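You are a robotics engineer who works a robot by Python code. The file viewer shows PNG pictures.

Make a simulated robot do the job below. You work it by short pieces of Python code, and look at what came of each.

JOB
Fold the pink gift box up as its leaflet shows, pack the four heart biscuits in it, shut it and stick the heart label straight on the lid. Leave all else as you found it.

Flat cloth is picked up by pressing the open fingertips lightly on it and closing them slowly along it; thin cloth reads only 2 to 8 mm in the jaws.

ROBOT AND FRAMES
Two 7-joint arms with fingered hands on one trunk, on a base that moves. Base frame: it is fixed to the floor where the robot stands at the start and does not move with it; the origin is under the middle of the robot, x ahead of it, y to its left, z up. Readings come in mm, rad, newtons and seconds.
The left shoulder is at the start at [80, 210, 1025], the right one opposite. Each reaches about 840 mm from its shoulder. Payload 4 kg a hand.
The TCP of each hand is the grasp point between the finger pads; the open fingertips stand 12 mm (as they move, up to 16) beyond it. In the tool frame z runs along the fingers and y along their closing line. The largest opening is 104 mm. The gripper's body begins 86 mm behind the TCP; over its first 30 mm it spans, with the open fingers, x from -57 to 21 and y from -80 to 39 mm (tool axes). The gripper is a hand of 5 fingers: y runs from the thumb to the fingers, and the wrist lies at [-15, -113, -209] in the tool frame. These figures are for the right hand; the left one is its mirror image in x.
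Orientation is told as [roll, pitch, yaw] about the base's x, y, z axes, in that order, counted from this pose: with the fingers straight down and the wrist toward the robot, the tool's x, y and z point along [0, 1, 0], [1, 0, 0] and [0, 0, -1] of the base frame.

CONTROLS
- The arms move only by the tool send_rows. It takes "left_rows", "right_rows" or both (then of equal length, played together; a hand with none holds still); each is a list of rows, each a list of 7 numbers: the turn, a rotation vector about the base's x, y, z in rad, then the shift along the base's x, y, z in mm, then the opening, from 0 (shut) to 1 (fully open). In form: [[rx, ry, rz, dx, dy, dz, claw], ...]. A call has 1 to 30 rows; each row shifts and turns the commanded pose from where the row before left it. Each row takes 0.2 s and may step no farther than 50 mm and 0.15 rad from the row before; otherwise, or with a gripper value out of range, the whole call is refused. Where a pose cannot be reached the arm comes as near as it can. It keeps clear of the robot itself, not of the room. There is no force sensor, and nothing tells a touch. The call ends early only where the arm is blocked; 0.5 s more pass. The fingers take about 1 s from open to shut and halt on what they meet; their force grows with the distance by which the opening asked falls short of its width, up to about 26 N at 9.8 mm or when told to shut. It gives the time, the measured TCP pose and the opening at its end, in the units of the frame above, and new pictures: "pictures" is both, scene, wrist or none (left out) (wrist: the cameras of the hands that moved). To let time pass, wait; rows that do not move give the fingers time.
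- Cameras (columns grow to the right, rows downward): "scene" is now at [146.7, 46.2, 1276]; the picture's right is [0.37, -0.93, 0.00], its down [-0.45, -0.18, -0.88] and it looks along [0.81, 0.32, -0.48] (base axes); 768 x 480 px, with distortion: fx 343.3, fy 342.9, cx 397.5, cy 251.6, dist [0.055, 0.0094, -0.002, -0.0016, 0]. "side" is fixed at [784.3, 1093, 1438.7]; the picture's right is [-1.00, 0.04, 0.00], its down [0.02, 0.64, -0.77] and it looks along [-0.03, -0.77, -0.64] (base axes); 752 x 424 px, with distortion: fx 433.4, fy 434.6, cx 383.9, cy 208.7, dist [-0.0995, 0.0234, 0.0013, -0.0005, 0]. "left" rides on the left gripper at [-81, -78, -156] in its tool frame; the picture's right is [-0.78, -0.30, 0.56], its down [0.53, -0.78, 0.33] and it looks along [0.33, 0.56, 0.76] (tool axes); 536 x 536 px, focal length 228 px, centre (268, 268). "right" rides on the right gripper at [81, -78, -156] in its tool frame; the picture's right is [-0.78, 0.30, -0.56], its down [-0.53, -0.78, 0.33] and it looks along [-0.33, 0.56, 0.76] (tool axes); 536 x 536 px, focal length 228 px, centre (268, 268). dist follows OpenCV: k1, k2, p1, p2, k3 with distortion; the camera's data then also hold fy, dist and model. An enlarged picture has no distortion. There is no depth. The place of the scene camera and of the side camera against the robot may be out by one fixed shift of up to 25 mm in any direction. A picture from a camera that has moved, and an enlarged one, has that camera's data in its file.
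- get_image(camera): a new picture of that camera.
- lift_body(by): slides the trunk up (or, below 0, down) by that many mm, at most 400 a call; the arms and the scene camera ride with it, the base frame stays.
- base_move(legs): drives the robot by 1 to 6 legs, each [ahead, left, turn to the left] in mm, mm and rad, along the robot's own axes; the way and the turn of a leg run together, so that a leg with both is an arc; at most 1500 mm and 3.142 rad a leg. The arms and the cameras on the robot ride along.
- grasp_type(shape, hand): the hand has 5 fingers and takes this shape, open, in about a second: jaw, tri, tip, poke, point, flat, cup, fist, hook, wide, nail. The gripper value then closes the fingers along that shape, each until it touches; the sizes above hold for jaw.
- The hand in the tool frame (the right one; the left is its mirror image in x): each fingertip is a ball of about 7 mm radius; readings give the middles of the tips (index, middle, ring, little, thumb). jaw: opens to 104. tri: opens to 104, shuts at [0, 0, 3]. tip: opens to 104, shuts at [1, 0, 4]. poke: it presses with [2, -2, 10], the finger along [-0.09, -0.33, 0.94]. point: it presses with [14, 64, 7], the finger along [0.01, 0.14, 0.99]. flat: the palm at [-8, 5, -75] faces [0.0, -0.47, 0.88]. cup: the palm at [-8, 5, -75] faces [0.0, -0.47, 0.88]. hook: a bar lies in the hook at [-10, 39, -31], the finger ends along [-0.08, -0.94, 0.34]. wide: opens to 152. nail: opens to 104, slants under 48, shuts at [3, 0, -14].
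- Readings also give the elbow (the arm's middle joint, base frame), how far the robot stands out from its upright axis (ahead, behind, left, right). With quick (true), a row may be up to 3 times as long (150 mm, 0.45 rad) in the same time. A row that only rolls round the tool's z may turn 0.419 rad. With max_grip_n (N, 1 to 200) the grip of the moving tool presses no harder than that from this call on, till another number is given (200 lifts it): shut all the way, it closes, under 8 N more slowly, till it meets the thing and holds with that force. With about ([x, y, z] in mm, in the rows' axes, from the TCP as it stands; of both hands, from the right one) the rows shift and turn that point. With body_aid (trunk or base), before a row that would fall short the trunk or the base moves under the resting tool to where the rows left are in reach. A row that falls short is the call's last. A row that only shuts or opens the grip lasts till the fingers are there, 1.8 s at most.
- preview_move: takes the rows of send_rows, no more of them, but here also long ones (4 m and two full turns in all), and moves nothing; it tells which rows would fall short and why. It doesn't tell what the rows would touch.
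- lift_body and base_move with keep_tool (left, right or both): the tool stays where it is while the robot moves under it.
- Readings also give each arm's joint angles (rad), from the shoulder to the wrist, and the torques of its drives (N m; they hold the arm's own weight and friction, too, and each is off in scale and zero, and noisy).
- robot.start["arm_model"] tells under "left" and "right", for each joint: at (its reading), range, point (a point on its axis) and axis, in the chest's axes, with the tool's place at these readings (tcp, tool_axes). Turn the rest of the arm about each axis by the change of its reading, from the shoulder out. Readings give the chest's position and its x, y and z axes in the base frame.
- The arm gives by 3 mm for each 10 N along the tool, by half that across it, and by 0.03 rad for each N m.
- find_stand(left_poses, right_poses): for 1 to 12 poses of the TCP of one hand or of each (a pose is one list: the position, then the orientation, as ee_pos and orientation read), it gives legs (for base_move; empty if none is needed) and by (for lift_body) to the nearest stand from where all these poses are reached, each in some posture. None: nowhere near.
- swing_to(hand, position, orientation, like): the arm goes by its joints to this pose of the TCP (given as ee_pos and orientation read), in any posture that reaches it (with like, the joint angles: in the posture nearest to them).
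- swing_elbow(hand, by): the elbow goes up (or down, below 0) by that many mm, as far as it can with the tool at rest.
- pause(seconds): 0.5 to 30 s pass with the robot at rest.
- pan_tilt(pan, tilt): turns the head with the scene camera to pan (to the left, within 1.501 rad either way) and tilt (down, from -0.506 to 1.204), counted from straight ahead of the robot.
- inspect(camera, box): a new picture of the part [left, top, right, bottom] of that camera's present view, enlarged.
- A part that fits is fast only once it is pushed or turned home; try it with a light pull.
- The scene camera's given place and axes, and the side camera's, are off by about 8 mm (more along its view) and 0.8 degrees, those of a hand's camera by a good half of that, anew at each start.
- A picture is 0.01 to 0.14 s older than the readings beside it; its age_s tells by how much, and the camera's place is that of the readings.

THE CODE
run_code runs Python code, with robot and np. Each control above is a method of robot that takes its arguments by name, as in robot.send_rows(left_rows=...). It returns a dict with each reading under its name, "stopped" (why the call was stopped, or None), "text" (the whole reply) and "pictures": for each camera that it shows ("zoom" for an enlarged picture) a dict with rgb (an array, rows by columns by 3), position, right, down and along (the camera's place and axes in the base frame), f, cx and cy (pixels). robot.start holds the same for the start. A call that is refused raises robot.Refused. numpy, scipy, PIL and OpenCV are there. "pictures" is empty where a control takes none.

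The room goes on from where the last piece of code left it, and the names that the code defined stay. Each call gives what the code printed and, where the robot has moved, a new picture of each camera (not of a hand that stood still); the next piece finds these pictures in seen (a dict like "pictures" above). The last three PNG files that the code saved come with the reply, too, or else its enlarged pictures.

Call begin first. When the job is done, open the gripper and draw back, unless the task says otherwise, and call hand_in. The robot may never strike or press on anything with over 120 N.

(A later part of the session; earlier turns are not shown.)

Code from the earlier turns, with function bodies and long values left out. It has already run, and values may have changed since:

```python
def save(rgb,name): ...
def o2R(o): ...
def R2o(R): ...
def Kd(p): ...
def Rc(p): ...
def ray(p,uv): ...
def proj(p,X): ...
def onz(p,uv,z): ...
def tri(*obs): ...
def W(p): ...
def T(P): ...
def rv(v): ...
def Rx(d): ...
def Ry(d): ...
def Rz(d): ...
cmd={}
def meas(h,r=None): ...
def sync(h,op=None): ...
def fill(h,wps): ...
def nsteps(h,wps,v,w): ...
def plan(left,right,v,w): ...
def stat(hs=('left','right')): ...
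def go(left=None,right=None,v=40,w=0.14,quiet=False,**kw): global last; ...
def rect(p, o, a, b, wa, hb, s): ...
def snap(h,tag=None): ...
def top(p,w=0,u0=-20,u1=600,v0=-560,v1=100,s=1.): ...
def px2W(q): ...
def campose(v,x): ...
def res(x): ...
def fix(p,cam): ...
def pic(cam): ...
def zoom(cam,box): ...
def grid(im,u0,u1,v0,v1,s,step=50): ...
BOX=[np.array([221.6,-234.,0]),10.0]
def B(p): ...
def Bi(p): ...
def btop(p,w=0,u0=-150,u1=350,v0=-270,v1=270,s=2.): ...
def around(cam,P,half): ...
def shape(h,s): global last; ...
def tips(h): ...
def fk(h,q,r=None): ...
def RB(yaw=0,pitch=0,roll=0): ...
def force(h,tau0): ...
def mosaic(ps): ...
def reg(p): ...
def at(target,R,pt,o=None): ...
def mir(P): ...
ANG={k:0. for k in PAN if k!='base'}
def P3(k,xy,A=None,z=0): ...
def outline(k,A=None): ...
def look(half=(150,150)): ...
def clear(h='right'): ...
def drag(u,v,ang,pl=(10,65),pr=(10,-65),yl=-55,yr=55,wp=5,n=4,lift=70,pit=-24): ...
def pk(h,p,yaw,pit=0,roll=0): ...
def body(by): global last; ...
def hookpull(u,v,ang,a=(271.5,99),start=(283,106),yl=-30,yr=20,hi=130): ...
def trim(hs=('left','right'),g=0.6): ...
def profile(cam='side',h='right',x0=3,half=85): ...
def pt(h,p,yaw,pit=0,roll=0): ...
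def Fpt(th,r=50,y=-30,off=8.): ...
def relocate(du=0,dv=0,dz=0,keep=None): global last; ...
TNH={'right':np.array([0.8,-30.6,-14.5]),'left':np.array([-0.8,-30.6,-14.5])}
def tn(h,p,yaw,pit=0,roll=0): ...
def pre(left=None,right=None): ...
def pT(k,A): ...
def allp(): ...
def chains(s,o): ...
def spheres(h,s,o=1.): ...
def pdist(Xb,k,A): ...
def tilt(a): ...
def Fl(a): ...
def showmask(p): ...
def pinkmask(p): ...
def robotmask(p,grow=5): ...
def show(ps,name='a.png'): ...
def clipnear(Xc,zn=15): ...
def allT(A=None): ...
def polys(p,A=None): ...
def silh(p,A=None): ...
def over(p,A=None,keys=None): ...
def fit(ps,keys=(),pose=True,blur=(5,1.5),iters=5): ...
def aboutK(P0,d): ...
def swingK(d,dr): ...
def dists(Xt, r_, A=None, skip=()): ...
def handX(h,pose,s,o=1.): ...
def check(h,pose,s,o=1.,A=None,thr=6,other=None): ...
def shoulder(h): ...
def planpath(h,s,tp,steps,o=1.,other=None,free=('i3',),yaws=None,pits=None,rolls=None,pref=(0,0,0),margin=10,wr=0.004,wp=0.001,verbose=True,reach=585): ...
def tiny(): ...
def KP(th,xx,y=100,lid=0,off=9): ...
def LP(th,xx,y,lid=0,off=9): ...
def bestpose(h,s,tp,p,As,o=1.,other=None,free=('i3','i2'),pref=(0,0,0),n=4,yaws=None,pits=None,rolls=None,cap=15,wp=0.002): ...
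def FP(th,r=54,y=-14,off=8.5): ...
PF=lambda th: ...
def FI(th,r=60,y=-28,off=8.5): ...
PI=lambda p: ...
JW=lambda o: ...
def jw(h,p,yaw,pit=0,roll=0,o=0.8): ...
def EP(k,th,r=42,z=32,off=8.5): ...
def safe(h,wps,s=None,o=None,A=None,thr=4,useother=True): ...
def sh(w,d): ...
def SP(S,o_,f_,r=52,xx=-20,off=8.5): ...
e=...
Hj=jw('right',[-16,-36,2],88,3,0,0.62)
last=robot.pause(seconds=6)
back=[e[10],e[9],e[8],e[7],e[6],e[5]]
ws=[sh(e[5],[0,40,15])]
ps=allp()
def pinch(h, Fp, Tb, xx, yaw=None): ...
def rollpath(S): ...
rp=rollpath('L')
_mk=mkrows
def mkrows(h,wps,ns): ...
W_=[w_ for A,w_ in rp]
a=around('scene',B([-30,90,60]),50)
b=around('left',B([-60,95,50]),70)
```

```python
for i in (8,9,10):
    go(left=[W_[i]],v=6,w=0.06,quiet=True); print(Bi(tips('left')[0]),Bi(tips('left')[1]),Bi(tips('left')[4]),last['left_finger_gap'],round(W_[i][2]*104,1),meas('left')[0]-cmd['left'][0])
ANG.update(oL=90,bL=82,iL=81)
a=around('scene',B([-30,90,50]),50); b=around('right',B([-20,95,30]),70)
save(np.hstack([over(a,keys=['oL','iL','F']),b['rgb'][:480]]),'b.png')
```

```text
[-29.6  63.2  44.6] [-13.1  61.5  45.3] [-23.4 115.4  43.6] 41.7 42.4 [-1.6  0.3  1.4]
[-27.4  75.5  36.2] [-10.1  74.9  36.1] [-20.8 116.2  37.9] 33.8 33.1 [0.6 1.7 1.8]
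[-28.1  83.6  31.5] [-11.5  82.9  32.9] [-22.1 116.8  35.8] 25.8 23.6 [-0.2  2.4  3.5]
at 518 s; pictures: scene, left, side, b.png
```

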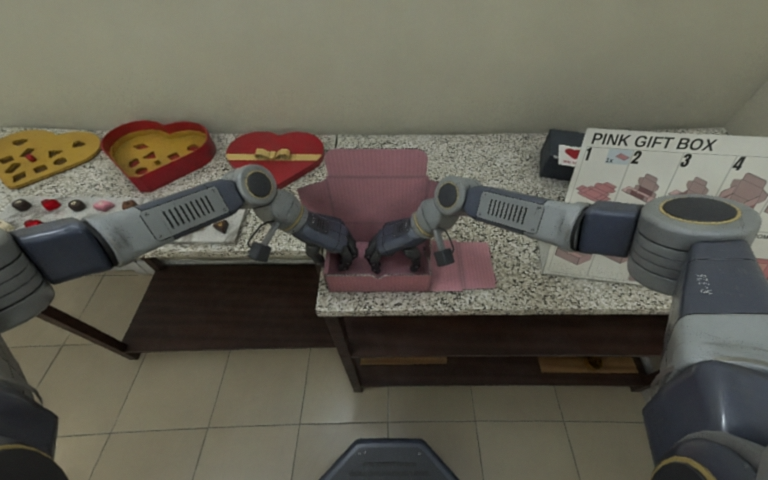

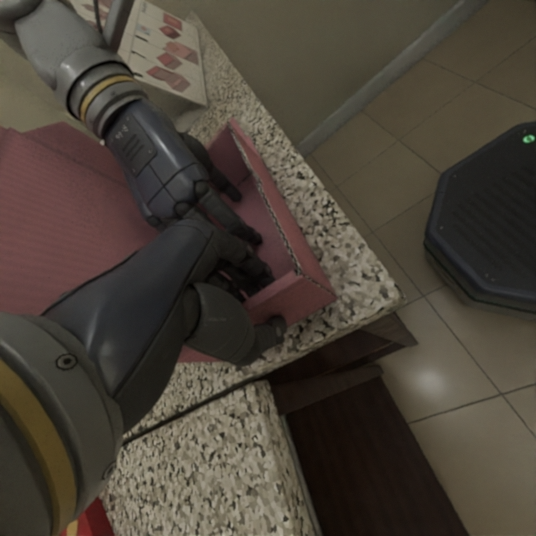

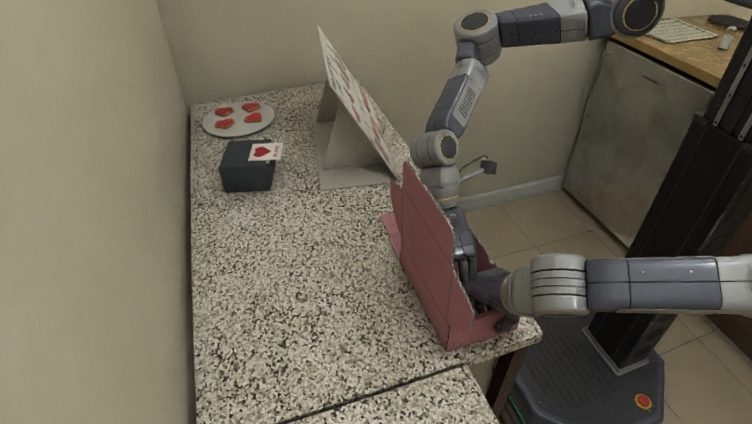

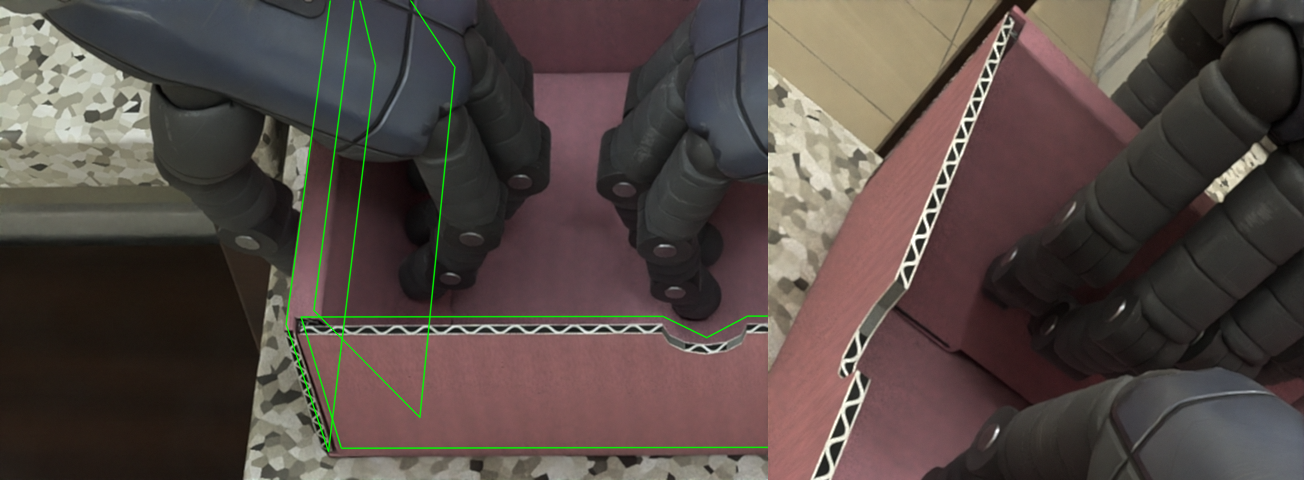

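```python
for w_ in (W_[11],pinch('left',(93.5,22),(116.5,24),-22),at(B([-22,105,22]),RB(-90,0),[0,0,3],0.04),at(B([-22,105,22]),RB(-90,0),[0,0,3],0.0)):
    go(left=[w_],v=5,w=0.05,quiet=True); last=robot.pause(seconds=0.5); print(Bi(tips('left')[0]),Bi(tips('left')[1]),Bi(tips('left')[4]),last['left_finger_gap'],round(w_[2]*104,1),meas('left')[0]-cmd['left'][0])
ANG.update(oL=90,bL=90,iL=90)
a=around('scene',B([-30,90,50]),50); b=around('right',B([-20,95,20]),50)
save(np.hstack([over(a,keys=['oL','iL','F']),b['rgb'][:480]]),'b.png')
```

```text
[-28.8  85.7  31.3] [-10.6  84.1  31. ] [-21.5 117.3  34.3] 21.8 15.1 [-0.  -1.3  6.9]
[-28.1  85.7  32.2] [-9.9 84.  31.8] [-22.6 116.1  35.4] 20.4 9.1 [ 0.7 -3.8 10.3]
[-28.5  85.1  33. ] [-12.2  85.3  32.4] [-22.5 115.4  34.6] 20.5 4.2 [-0.5 -2.5 10.6]
[-27.3  85.9  31.1] [-10.7  84.8  32.1] [-21.  114.8  34.3] 20.5 0.0 [ 1.  -3.1 10.3]
at 523 s; pictures: scene, left, side, b.png
```

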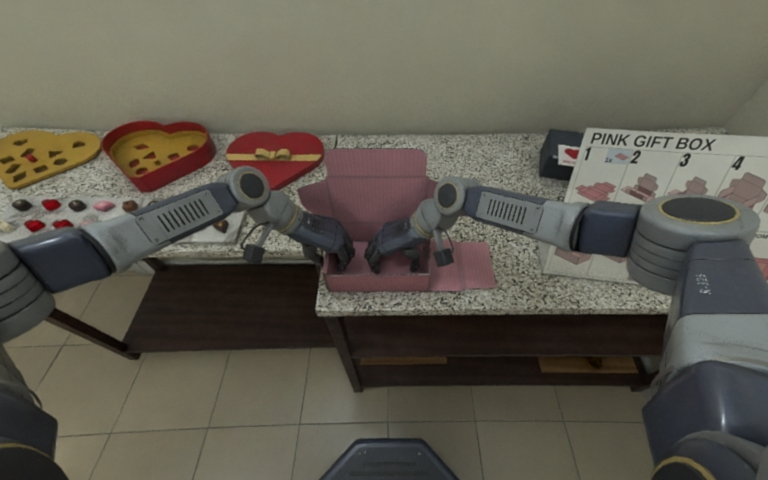

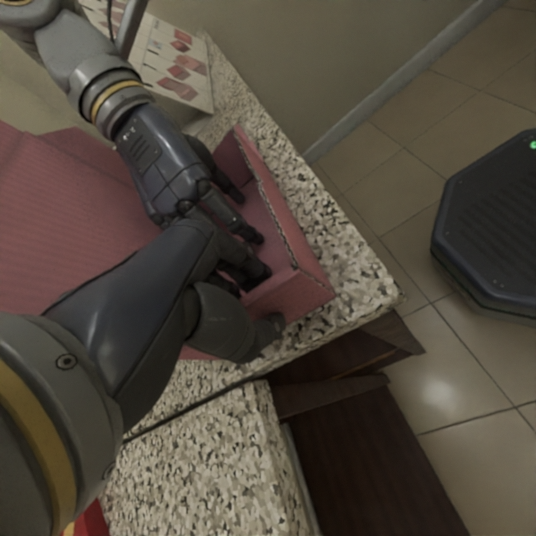

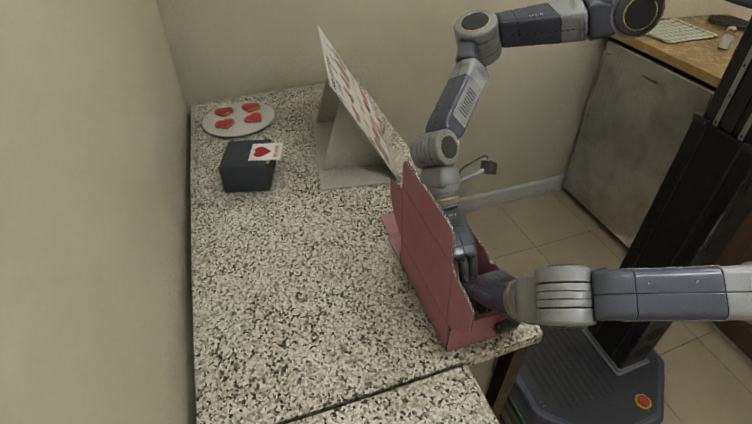

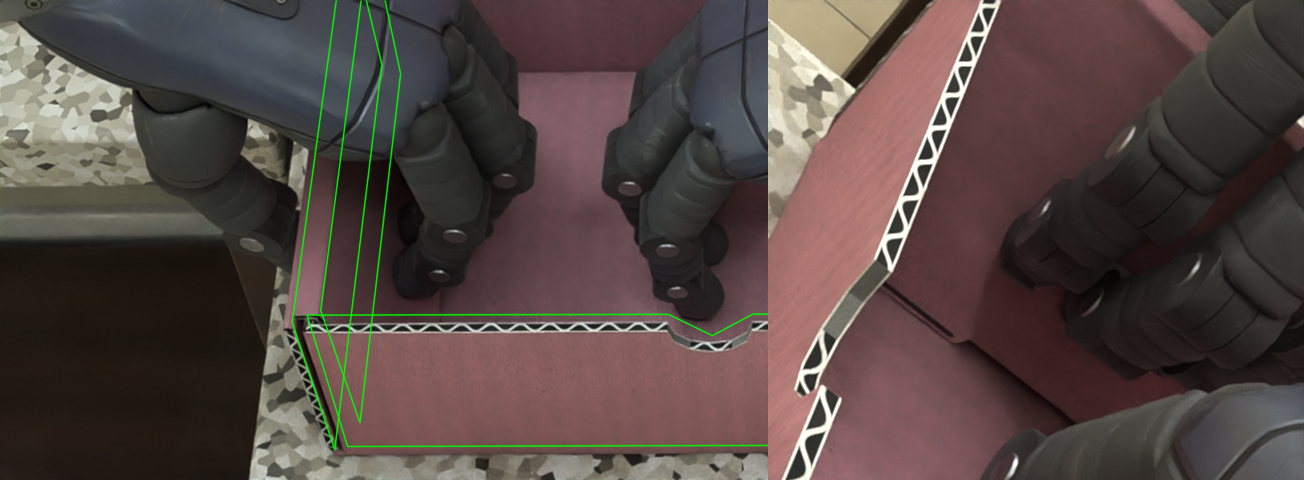

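```python
for z_ in (27,31,34,36):
    go(left=[at(B([-22,103.5,z_]),RB(-90,0),[0,0,3],0.0)],v=3,quiet=True); last=robot.pause(seconds=0.5); print(z_,Bi(tips('left')[0]),Bi(tips('left')[1]),Bi(tips('left')[4]),last['left_finger_gap'],meas('left')[0]-cmd['left'][0])
    if last['left_finger_gap']<12: break
a=around('scene',B([-30,90,50]),50); b=around('right',B([-20,95,20]),50)
save(np.hstack([over(a,keys=['oL','iL','F']),b['rgb'][:480]]),'b.png')
```

```text
27 [-27.6  89.1  31.1] [-10.9  87.6  31.1] [-22.  115.8  33.1] 19.0 [0.1 0.5 3.8]
31 [-28.3  91.4  31. ] [-10.9  91.3  32.7] [-21.8 114.5  33.2] 17.2 [0.2 1.3 0.8]
34 [-29.2  97.1  32.1] [-10.9  96.1  32.2] [-22.1 115.   34.5] 11.9 [-0.1  3.4 -1.8]
at 527 s; pictures: scene, left, side, b.png
```

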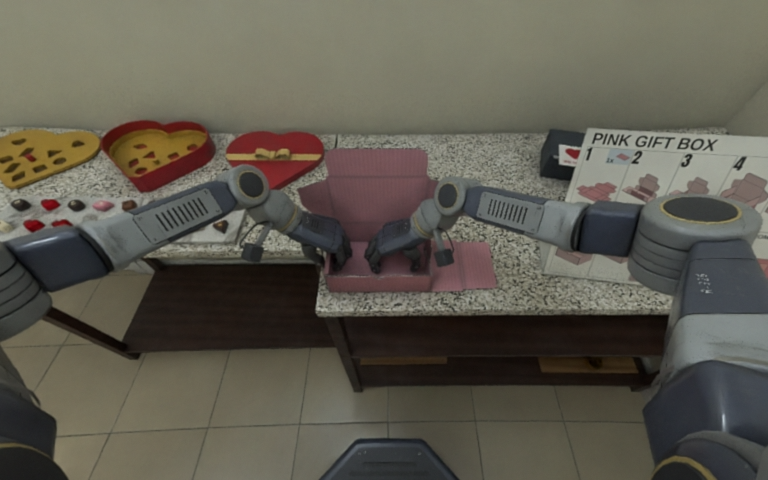

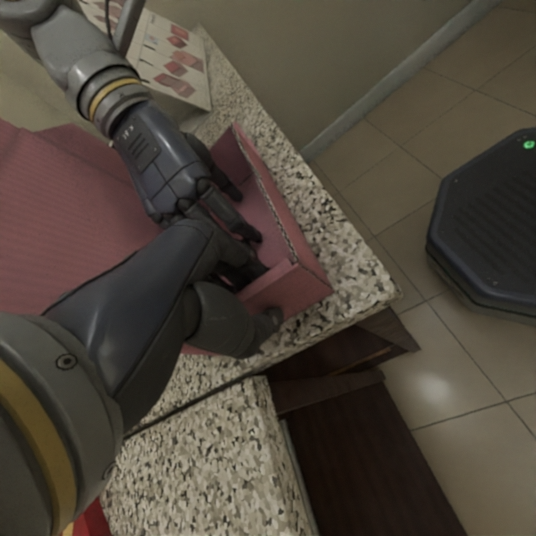

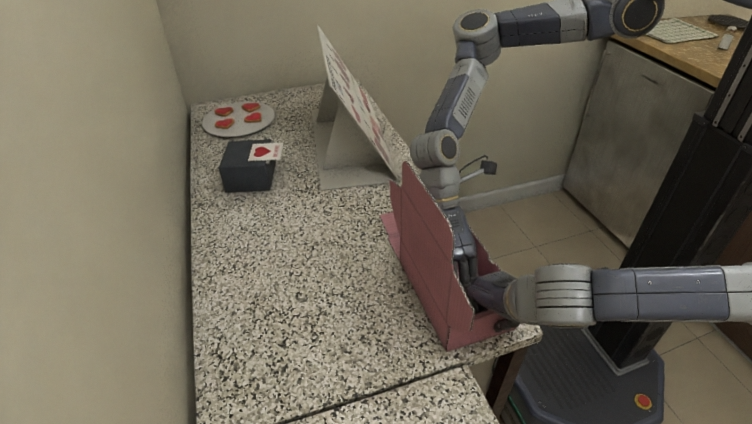

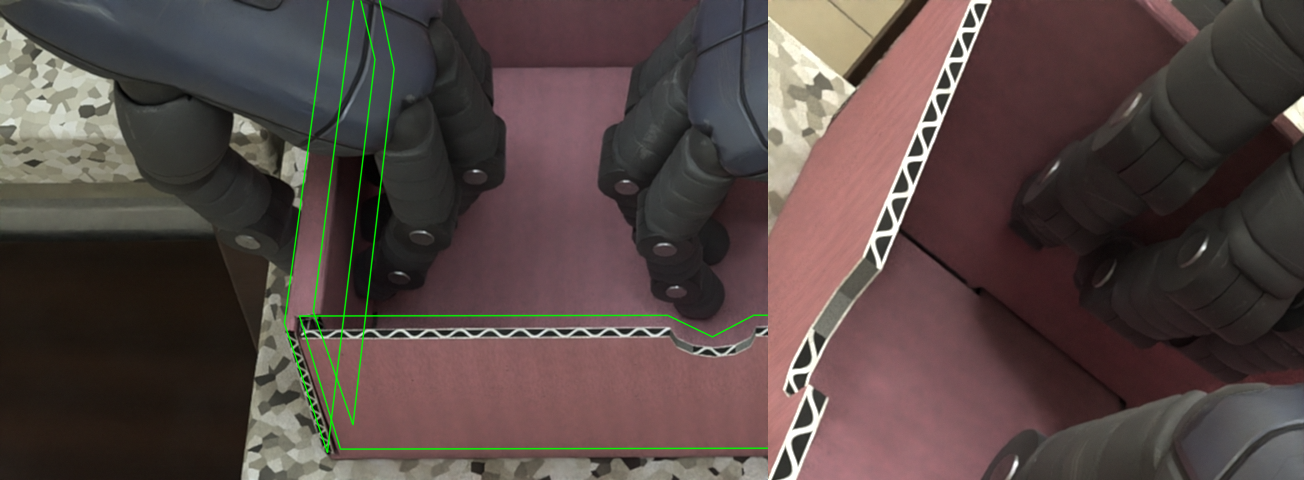

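```python
go(left=[at(B([-22,106,31]),RB(-90,0),[0,0,3],0.0),at(B([-22,106,27]),RB(-90,0),[0,0,3],0.0)],v=2,quiet=True); last=robot.pause(seconds=6); print(last['left_finger_gap'],meas('left')[0]-cmd['left'][0])
go(left=[at(B([-22,106,31]),RB(-90,0),[0,0,3],0.0)],quiet=True)
b0=around('right',B([-10,100,10]),35)
go(left=[(None,None,0.12)],quiet=True); go(left=[(None,None,0.22)],quiet=True); go(left=[(None,None,0.4)],quiet=True); last=robot.pause(seconds=1)
a=around('scene',B([-10,90,40]),50); b=around('right',B([-10,100,10]),35)
save(np.hstack([a['rgb'],b0['rgb'][:480],b['rgb'][:480]]),'b.png')
```

```text
12.0 [-1.  -0.6  3.8]
at 539 s; pictures: scene, left, side, b.png
```

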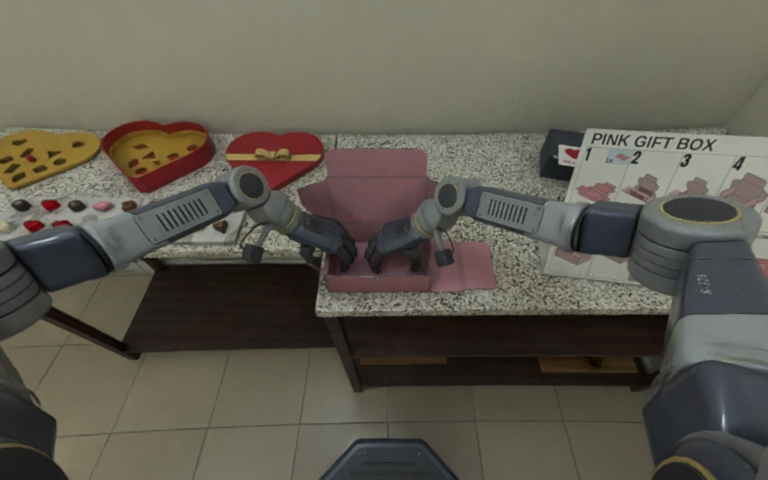

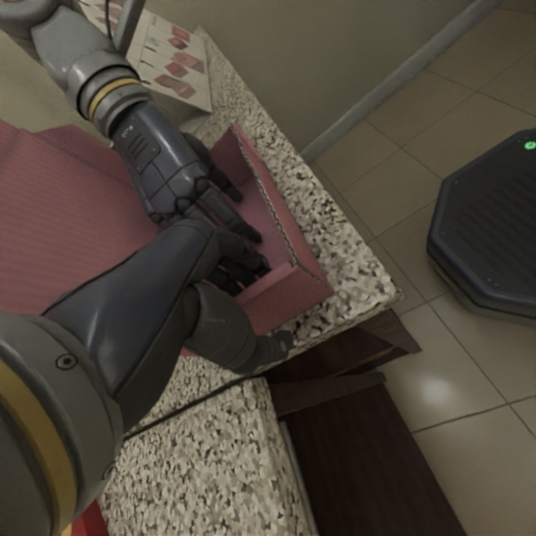

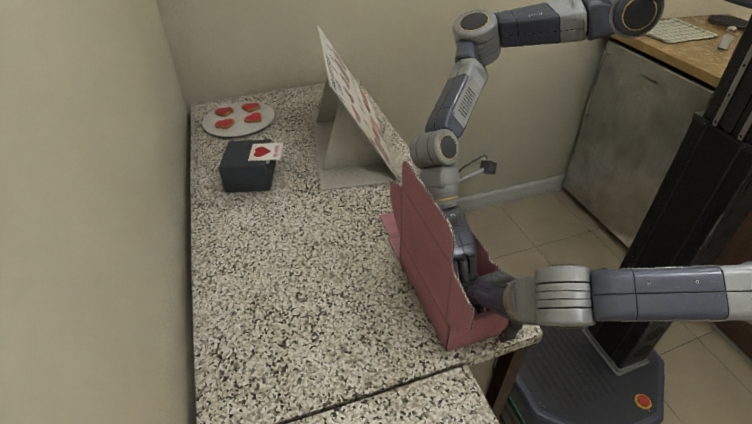

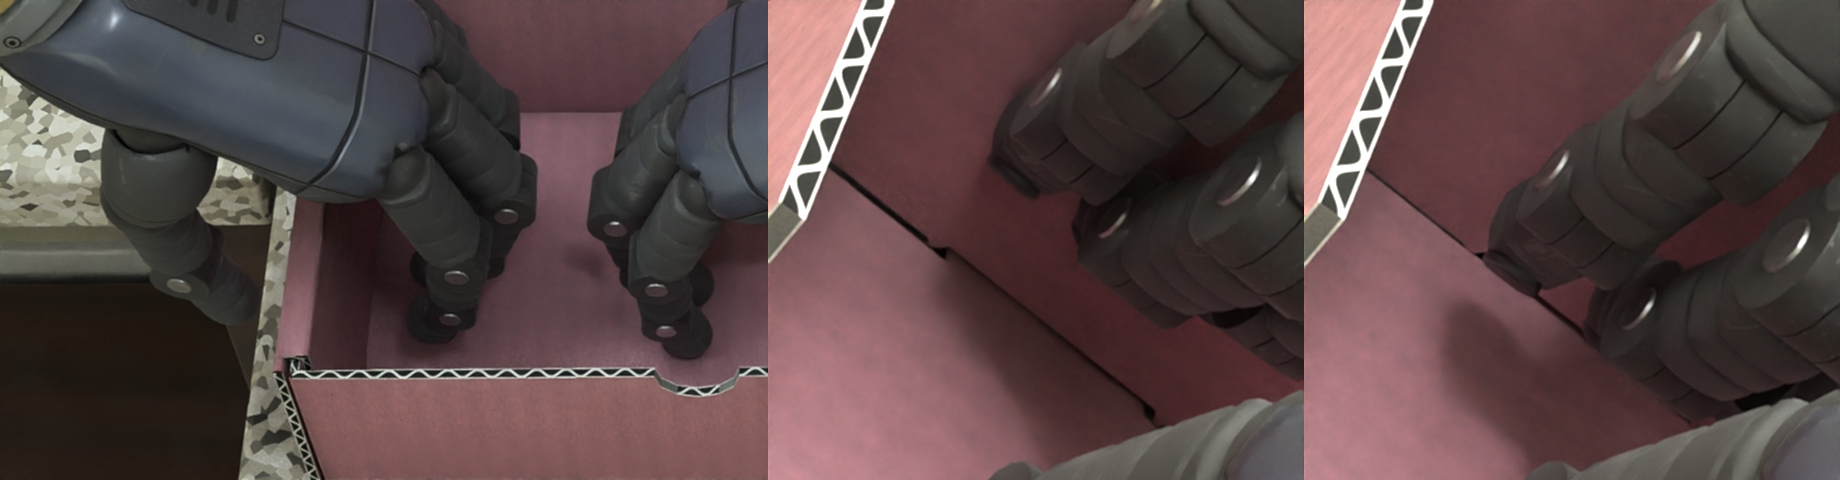

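```python
ANG.update(eFL=90,eKL=90,oL=90,bL=90,iL=90,F=88,K=89,lid=-1)
go(left=[(None,None,0.16)],quiet=True); go(left=[(None,None,0.0)],quiet=True); print(last['left_finger_gap'])
go(right=[sh(cmd['right'],[0,0,20])],v=10,quiet=True)
ws=[sh(cmd['right'],[-5,0,95]),jw('right',[-60,-190,130],60,-10,0,0.62)]; safe('right',ws); go(right=ws,quiet=True); trim(['right'])
shape('right','nail'); go(right=[(None,None,0.44)],quiet=True)
ps=look((190,200))+[pic('right')]; fit(ps,['K','lid'],blur=(4,1.5),iters=3)
G0=[cmd['left'][0].copy(),cmd['left'][1].copy()]
def aboutL(P0,d):
    c=B([0,110,0]); Q=Rz(BOX[1])@Rx(-d)@Rz(-BOX[1]); return (c+Q@(P0[0]-c),Q@P0[1])
go(left=[aboutL(G0,d) for d in (3,6,9)],v=4,w=0.03)
ANG.update(brx=-8,bz=15); ps=look((190,200))+[pic('right')]; fit(ps,['brx','bz','bry','oR'],blur=(6,2),iters=4); show(ps)
print(P3('iR',(-20,-240)))
```

```text
11.4
safe right []
BOX [ 102.6 -144.2] 3.68 {'K': 91.0, 'lid': -4.1} cost 187
left pos [ 75.5 -33.1  35. ] err [ 0.3 -1.3  1.2] rot err [-0.1 -0.1 -0.3] gap 11.2 q [0.77, 1.11, -1.68, 1.13, 2.03, -1.05, -1.48] elb [-167.   251.3  298.8]
BOX [ 105.3 -140.4] 5.22 {'brx': -0.3, 'bz': -1.5, 'bry': 0.1, 'oR': 1.4} cost 126
[ -20.  -239.9    4.5]
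at 549 s; pictures: scene, right, left, side, a.png
```

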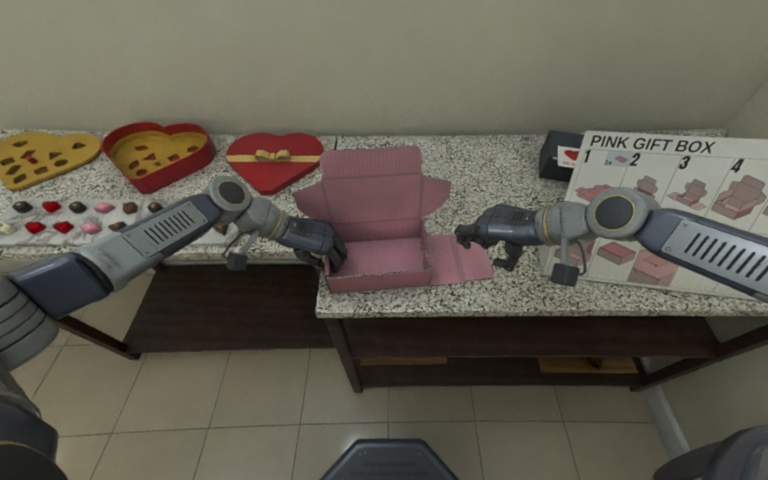

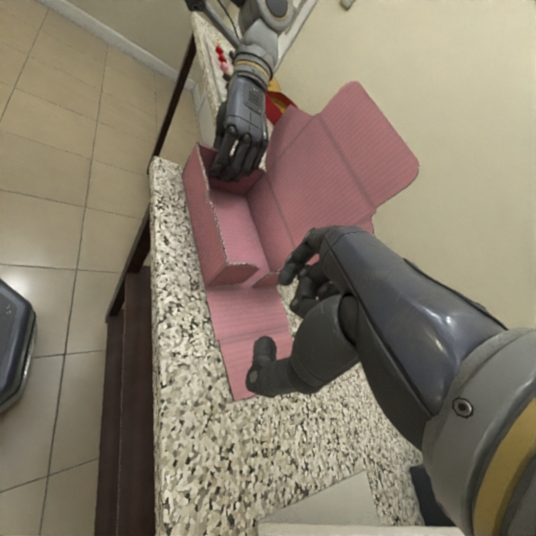

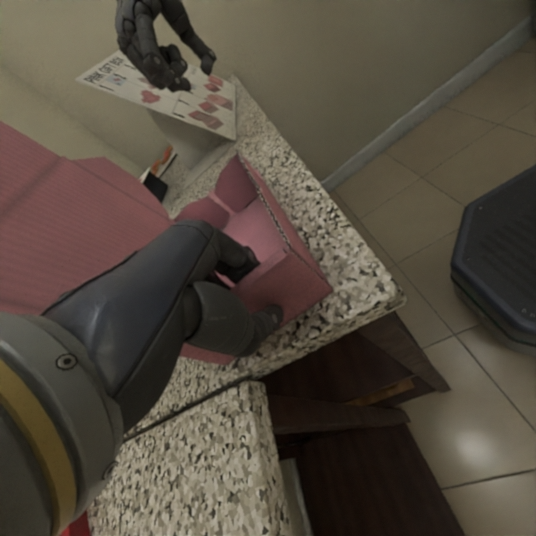

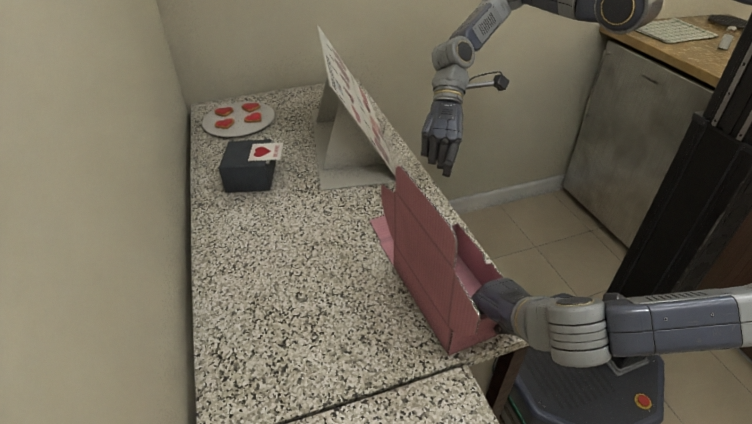

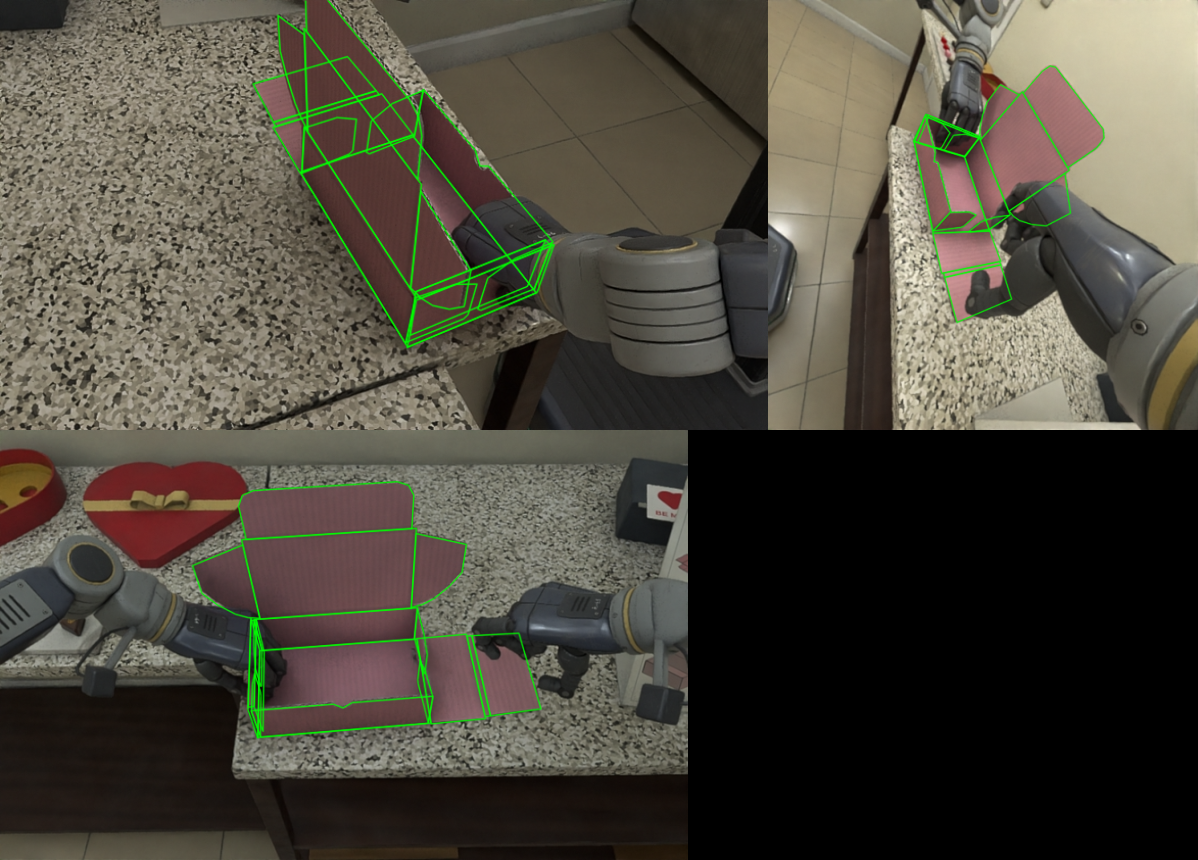

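```python
ANG.update(brx=0,bz=0,bry=0,oR=0)
go(left=[aboutL(G0,3)],v=4,w=0.05,quiet=True); go(left=[(None,None,0.25)],quiet=True); go(left=[sh(cmd['left'],[0,0,80]),sh(cmd['left'],[-30,60,130])],v=20,quiet=True); trim()
shape('right','poke')
ps=look((190,200)); fit(ps,['K'],blur=(4,1.5),iters=3)
piv=np.array([10,70,0]); c0=np.array([69,-215,6.])
def arc(d): return piv+Rz(-d)@(c0-piv)
ws=[pk('right',[78,-215,110],10),pk('right',[78,-215,25],10)]; safe('right',ws); go(right=ws,quiet=True); trim(['right']); print(clear())
go(right=[pk('right',[78,-215,6],10)]+[pk('right',arc(d),10) for d in (0,7,14,21)],v=8)
go(right=[sh(cmd['right'],[8,0,5]),sh(cmd['right'],[8,-10,100])],v=25,quiet=True)
BOX[0]=B(piv+Rz(-21)@(-piv)); BOX[1]-=21
ps=look((190,200))+[pic('left'),pic('right')]; fit(ps,['K'],blur=(12,4,1.5),iters=4); show(ps)
```

```text
BOX [ 106.8 -141.5] 5.72 {'K': 91.1} cost 171
safe right []
133
right pos [  94.3 -363.1   10.3] err [1.5 0.4 1.5] rot err [ 0.3 -0.1 -0.1] gap 0.1 q [0.9, 1.35, -2.12, 1.57, 0.68, -0.54, 1.0] elb [-177.4 -610.6  370.3]
BOX [  79.3 -132.6] -13.55 {'K': 91.4} cost 432
at 564 s; pictures: scene, right, left, side, a.png
```

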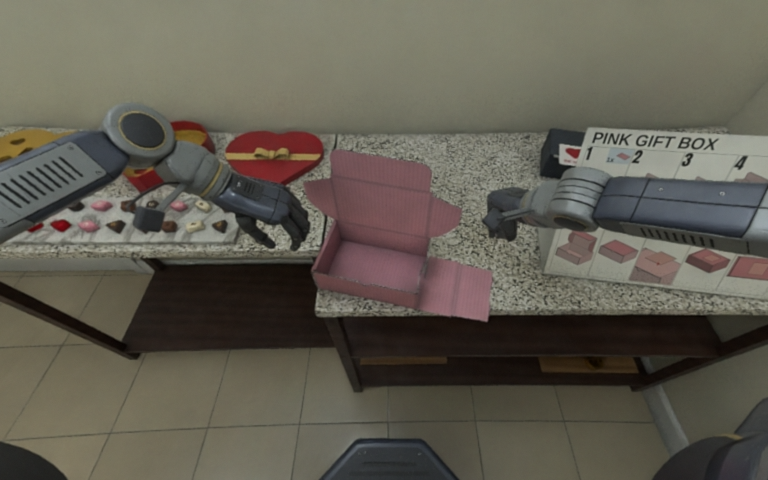

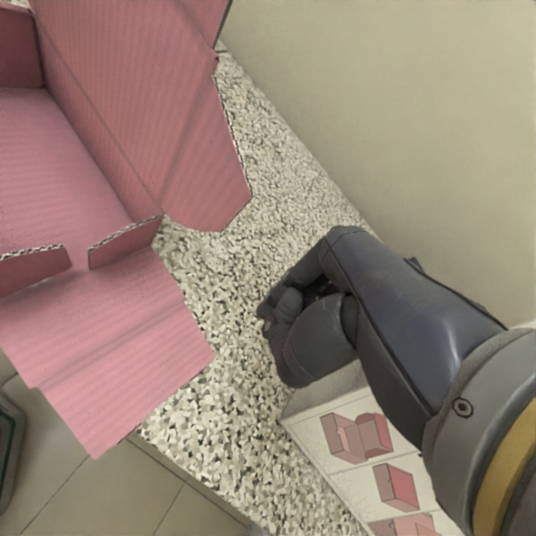

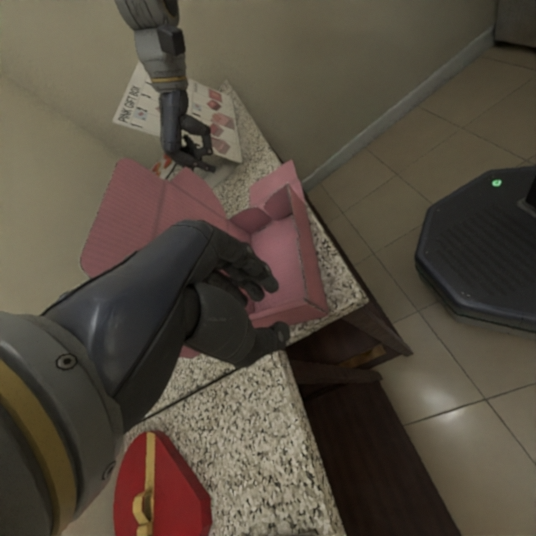

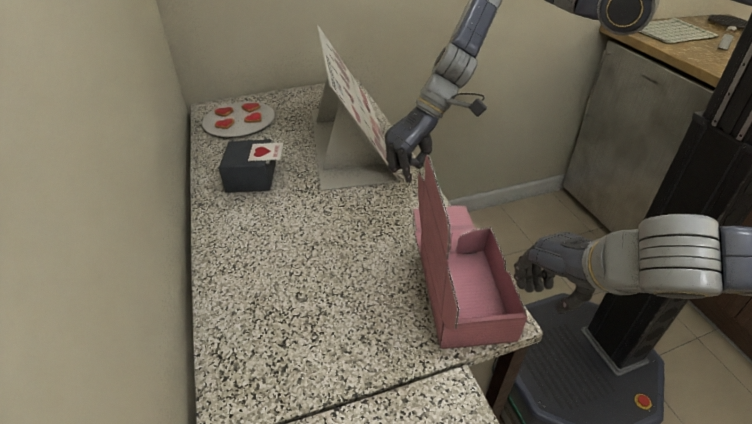

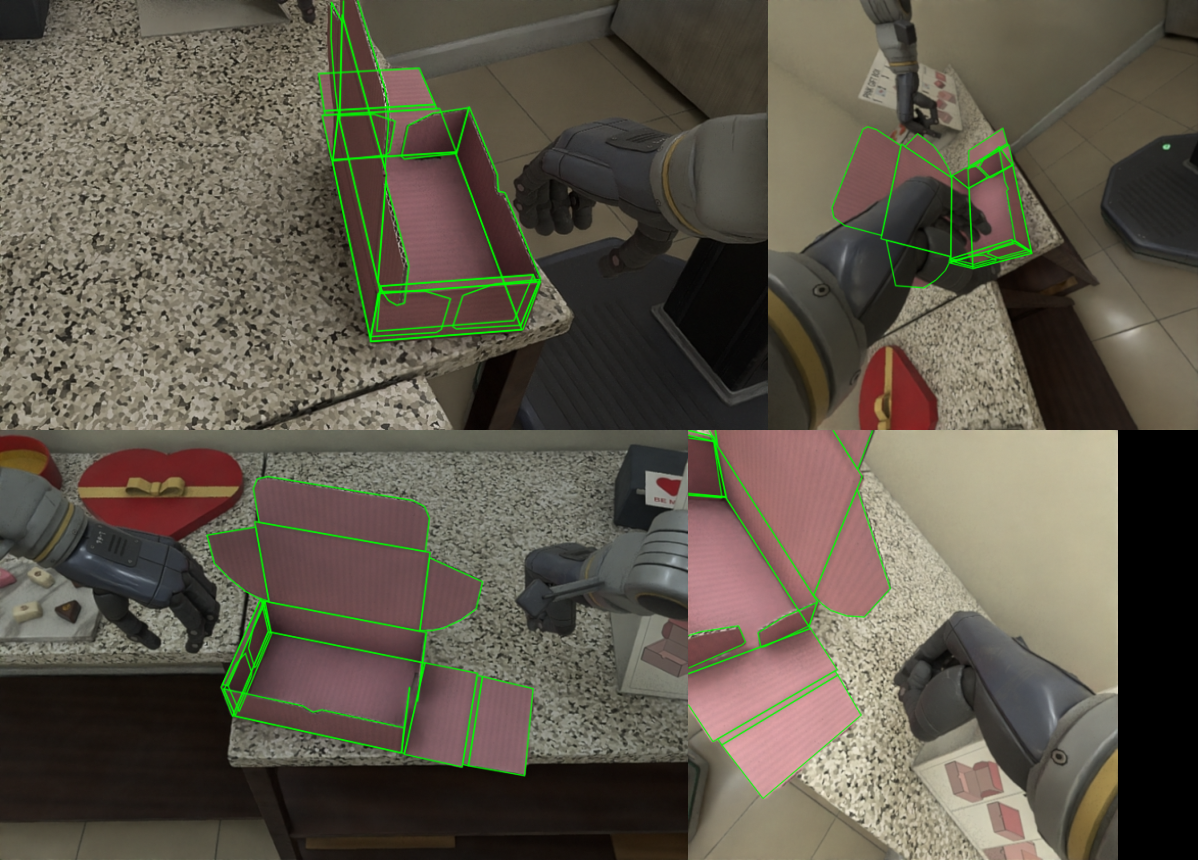

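```python
Hj=jw('left',[-16,34,3],-86,2,0,0.62)
ws=[jw('left',[-18,45,125],-82,0,0,0.62),jw('left',[-16,34,100],-86,2,0,0.62),sh(Hj,[0,0,22])+(0.62,)]
safe('left',ws); pre(left=ws+[Hj]); print(check('left',Hj[:2],'jaw',0.62,A={'oR':90,'bR':50,'iR':50},thr=10))
go(left=ws,right=[pk('right',[-20,-290,130],40)]*3,quiet=True); trim(); go(left=[Hj],v=7); print(Bi(tips('left')[0]),Bi(tips('left')[1]),Bi(tips('left')[4]))
shape('right','nail'); go(right=[(None,None,0.44)],quiet=True)
ps=look((190,200))+[pic('right')]; fit(ps,['K','lid'],blur=(4,1.5),iters=3)
steps=[({},SP('R',0,0,90,-55,off=13)[1]),({},SP('R',0,0,54,-50,off=13)[1])]+[SP('R',a,b,53 if b<30 else 50,xx) for a,b,xx in ((4,5,-50),(16,10,-48),(32,12,-42),(48,13,-36),(63,14,-30),(78,15,-25),(90,22,-22),(90,45,-20),(90,65,-20),(90,85,-20))]
e=planpath('right','nail',TNH['right'],steps,other=(Hj[:2],'jaw',0.62),free=('t3',),pref=(75,-28,0),yaws=np.arange(30,111,10),pits=np.arange(-60,11,10),rolls=np.arange(-30,31,10),margin=7)
ws=[sh(e[0],[-10,-10,90]),e[0]]
safe('right',ws); pre(right=ws+e[1:]); tiny()
```

```text
safe left []
['every row is in reach']
i3-base:-7 m3-base:-7 t3-base:-5 m3-table:-6 i3-table:-6 t3-table:-3
left pos [ 73.3 -97.9  14.5] err [ 1.5 -2.   8.5] rot err [-1.2  0.  -0.1] gap 62.7 q [0.49, 1.18, -1.74, 1.07, 1.95, -1.02, -1.36] elb [-111.5  199.8  315.8]
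[-17.2  -6.9  10. ] [-0.7 -4.8 11.4] [-17.2  73.6  11.3]
BOX [  78.9 -132.1] -13.16 {'K': 90.8, 'lid': -3.6} cost 506
{} [ -55. -275.  -12.] [ 80. -40.   0.] 
{} [ -50. -239.  -12.] [ 80. -40.   0.] t3-iR:4
{'oR': 4, 'bR': 2, 'iR': 2} [ -50. -238.    7.] [ 80. -40.   0.] t3-iR:-0
{'oR': 16, 'bR': 5, 'iR': 5} [ -48. -233.   39.] [ 80. -30.   0.] t3-iR:-0
{'oR': 32, 'bR': 6, 'iR': 6} [ -42. -217.   73.] [ 80. -30.   0.] t3-iR:-0
{'oR': 48, 'bR': 6, 'iR': 6} [ -36. -192.  101.] [ 80. -30.   0.] t3-iR:-0
{'oR': 63, 'bR': 7, 'iR': 7} [ -30. -163.  120.] [ 80. -30.   0.] t3-iR:-0
{'oR': 78, 'bR': 8, 'iR': 8} [ -25. -129.  130.] [ 80. -30.   0.] t3-iR:-0
{'oR': 90, 'bR': 11, 'iR': 11} [-22. -95. 130.] [ 70. -30.  10.] t3-iR:-0
{'oR': 90, 'bR': 22, 'iR': 22} [-20. -76. 119.] [ 60. -20.  10.] t3-iR:-0
{'oR': 90, 'bR': 32, 'iR': 32} [-20. -63. 106.] [ 50. -10.  10.] t3-iR:-0 i2-OTHER palm:14
{'oR': 90, 'bR': 42, 'iR': 42} [-20. -55.  89.] [ 30. -10.  10.] t3-iR:-0 t2-iR:2 i3-OTHER l0:18
safe right []
['every row is in reach']
at 570 s; pictures: scene, right, left, side, t.png
```

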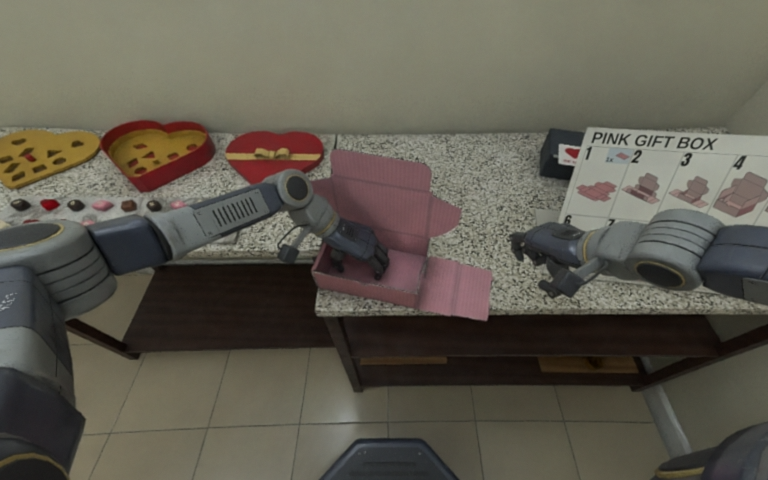

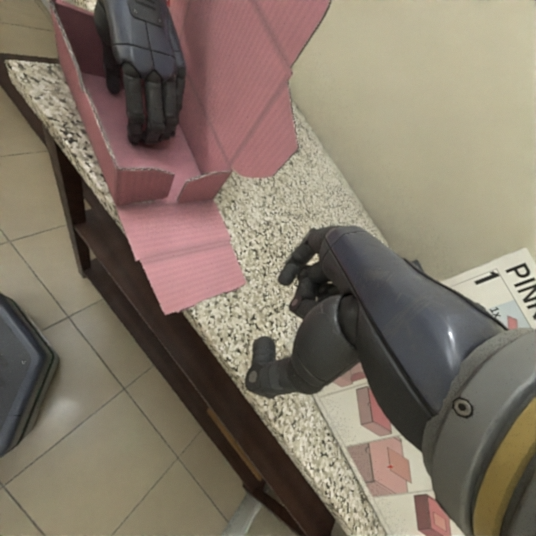

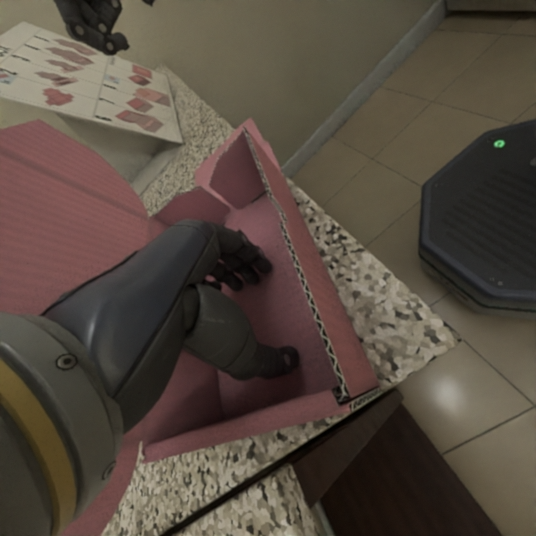

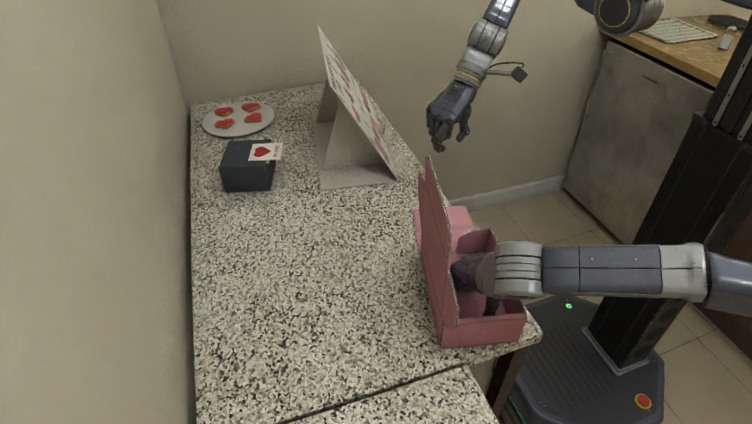

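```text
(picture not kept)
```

```python
go(right=ws,v=25); trim(['right']); print(clear())
go(right=e[1:6],v=8,w=0.08,quiet=True); print(Bi(tips('right')[4]),clear())
ANG.update(oR=48,bR=6,iR=6); fit(look((190,200))+[pic('left')],['oR'],blur=(6,2),iters=3)
go(right=e[6:8],v=7,w=0.08,quiet=True); print(Bi(tips('right')[4]))
ANG.update(oR=78,bR=7,iR=8)
a=around('scene',B([0,-110,70]),60); b=around('left',B([0,-110,70]),70)
save(np.hstack([a['rgb'],b['rgb'][:480]]),'b.png')
```

```text
right pos [ -23.1 -356.9   -2.3] err [0.6 0.6 0.7] rot err [0.4 0.3 0.1] gap 45.7 q [1.39, 0.21, -0.93, 1.22, 1.5, -1.63, -1.8] elb [-355.1 -423.2  128.8]
143
[ -33.9 -192.6  101.1] 209
BOX [  80.  -133.8] -13.06 {'oR': 50.0} cost 726
[ -27.4 -128.3  129.9]
at 583 s; pictures: scene, right, side, b.png
```

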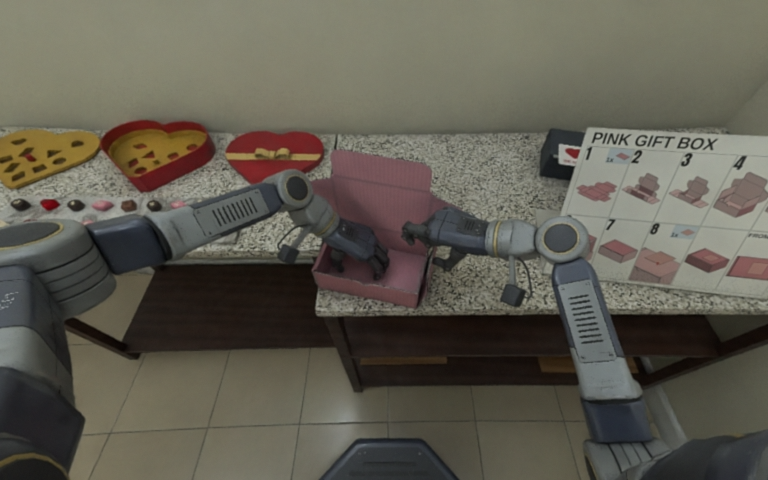

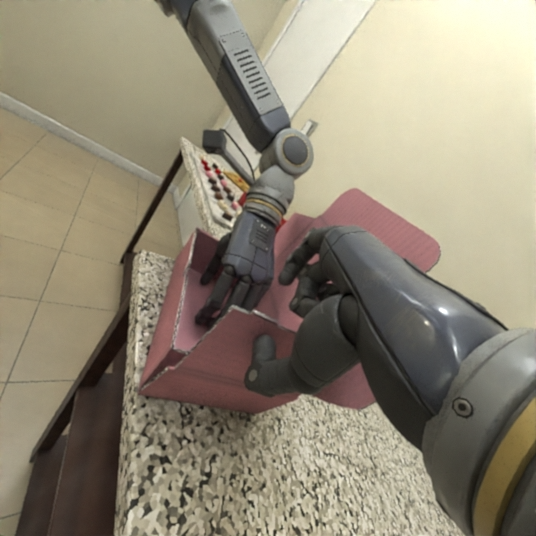

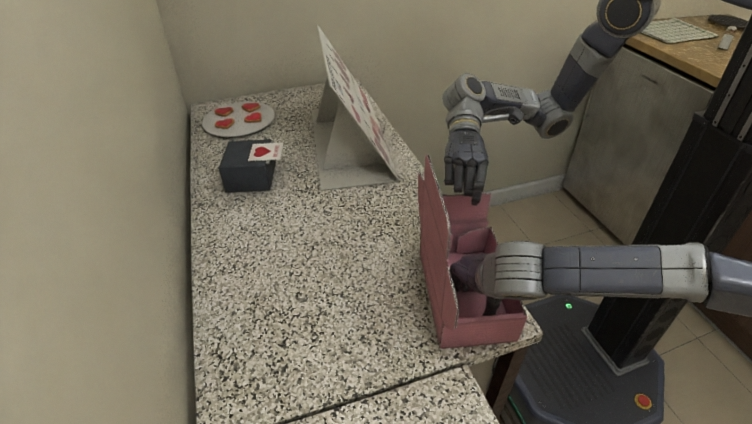

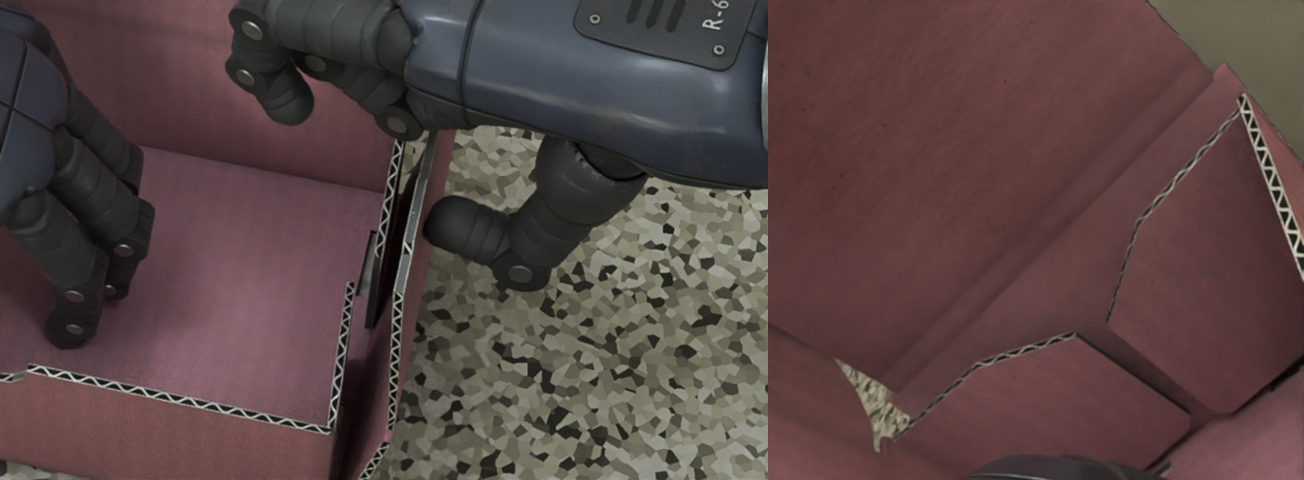

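```python
go(right=e[8:],v=6,w=0.07); print(Bi(tips('right')[4]))
last=robot.pause(seconds=6)
go(right=[e[10],e[9],e[8],e[7],e[6],e[5],sh(e[5],[0,-40,15])],v=12,w=0.1,quiet=True); trim(['right'])
shape('right','jaw')
ANG.update(oR=69,bR=22,iR=32); ps=allp(); fit(ps,['oR','iR'],blur=(6,2),iters=3); show(ps)
rp=rollpath('R'); W_=[w_ for A,w_ in rp]
for A,w_ in rp[::2]: print({k:round(v) for k,v in A.items()},Bi(w_[0]),round(w_[2],2),check('right',w_[:2],'jaw',w_[2],A=A,other=(Hj[:2],'jaw',0.62)))
safe('right',[sh(W_[0],[0,-20,30])+(0.66,),W_[0]]); pre(right=W_)
```

```text
right pos [  78.4 -170.8   80.3] err [ 0.7 -1.1  0.3] rot err [ 0.1 -0.4  0.1] gap 45.6 q [0.5, 0.38, -1.06, 1.74, 0.22, -1.07, 0.39] elb [-266.6 -434.   144. ]
[-20.7 -54.6  89.5]
BOX [  80.4 -133.1] -13.14 {'oR': 69.8, 'iR': 33.4} cost 824
{'oR': 69, 'bR': 27, 'iR': 27} [ -22.  -168.9  117.2] 0.6 
{'oR': 80, 'bR': 28, 'iR': 28} [ -22.  -128.5   99.1] 0.7 m3-iR:-1 i3-iR:-1 r3-iR:3
{'oR': 90, 'bR': 39, 'iR': 39} [-22.  -91.9  79.2] 0.6 m3-iR:-1 i3-iR:-0 r3-iR:3
{'oR': 90, 'bR': 53, 'iR': 53} [-22.  -85.6  62.6] 0.51 t3-oR:0 m3-iR:-0 i3-iR:-0 r3-iR:3 m2-OTHER m1:22
{'oR': 90, 'bR': 68, 'iR': 68} [-22.  -89.   45.6] 0.41 t3-oR:0 m3-iR:-0 i3-iR:0 r3-iR:2 m2-OTHER m1:14
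{'oR': 90, 'bR': 82, 'iR': 82} [-22.  -98.1  32.3] 0.23 t3-oR:0 m3-iR:0 i3-iR:0 r3-iR:2 m1-OTHER m1:20
safe right []
['every row is in reach']
at 602 s; pictures: scene, right, side, a.png
```

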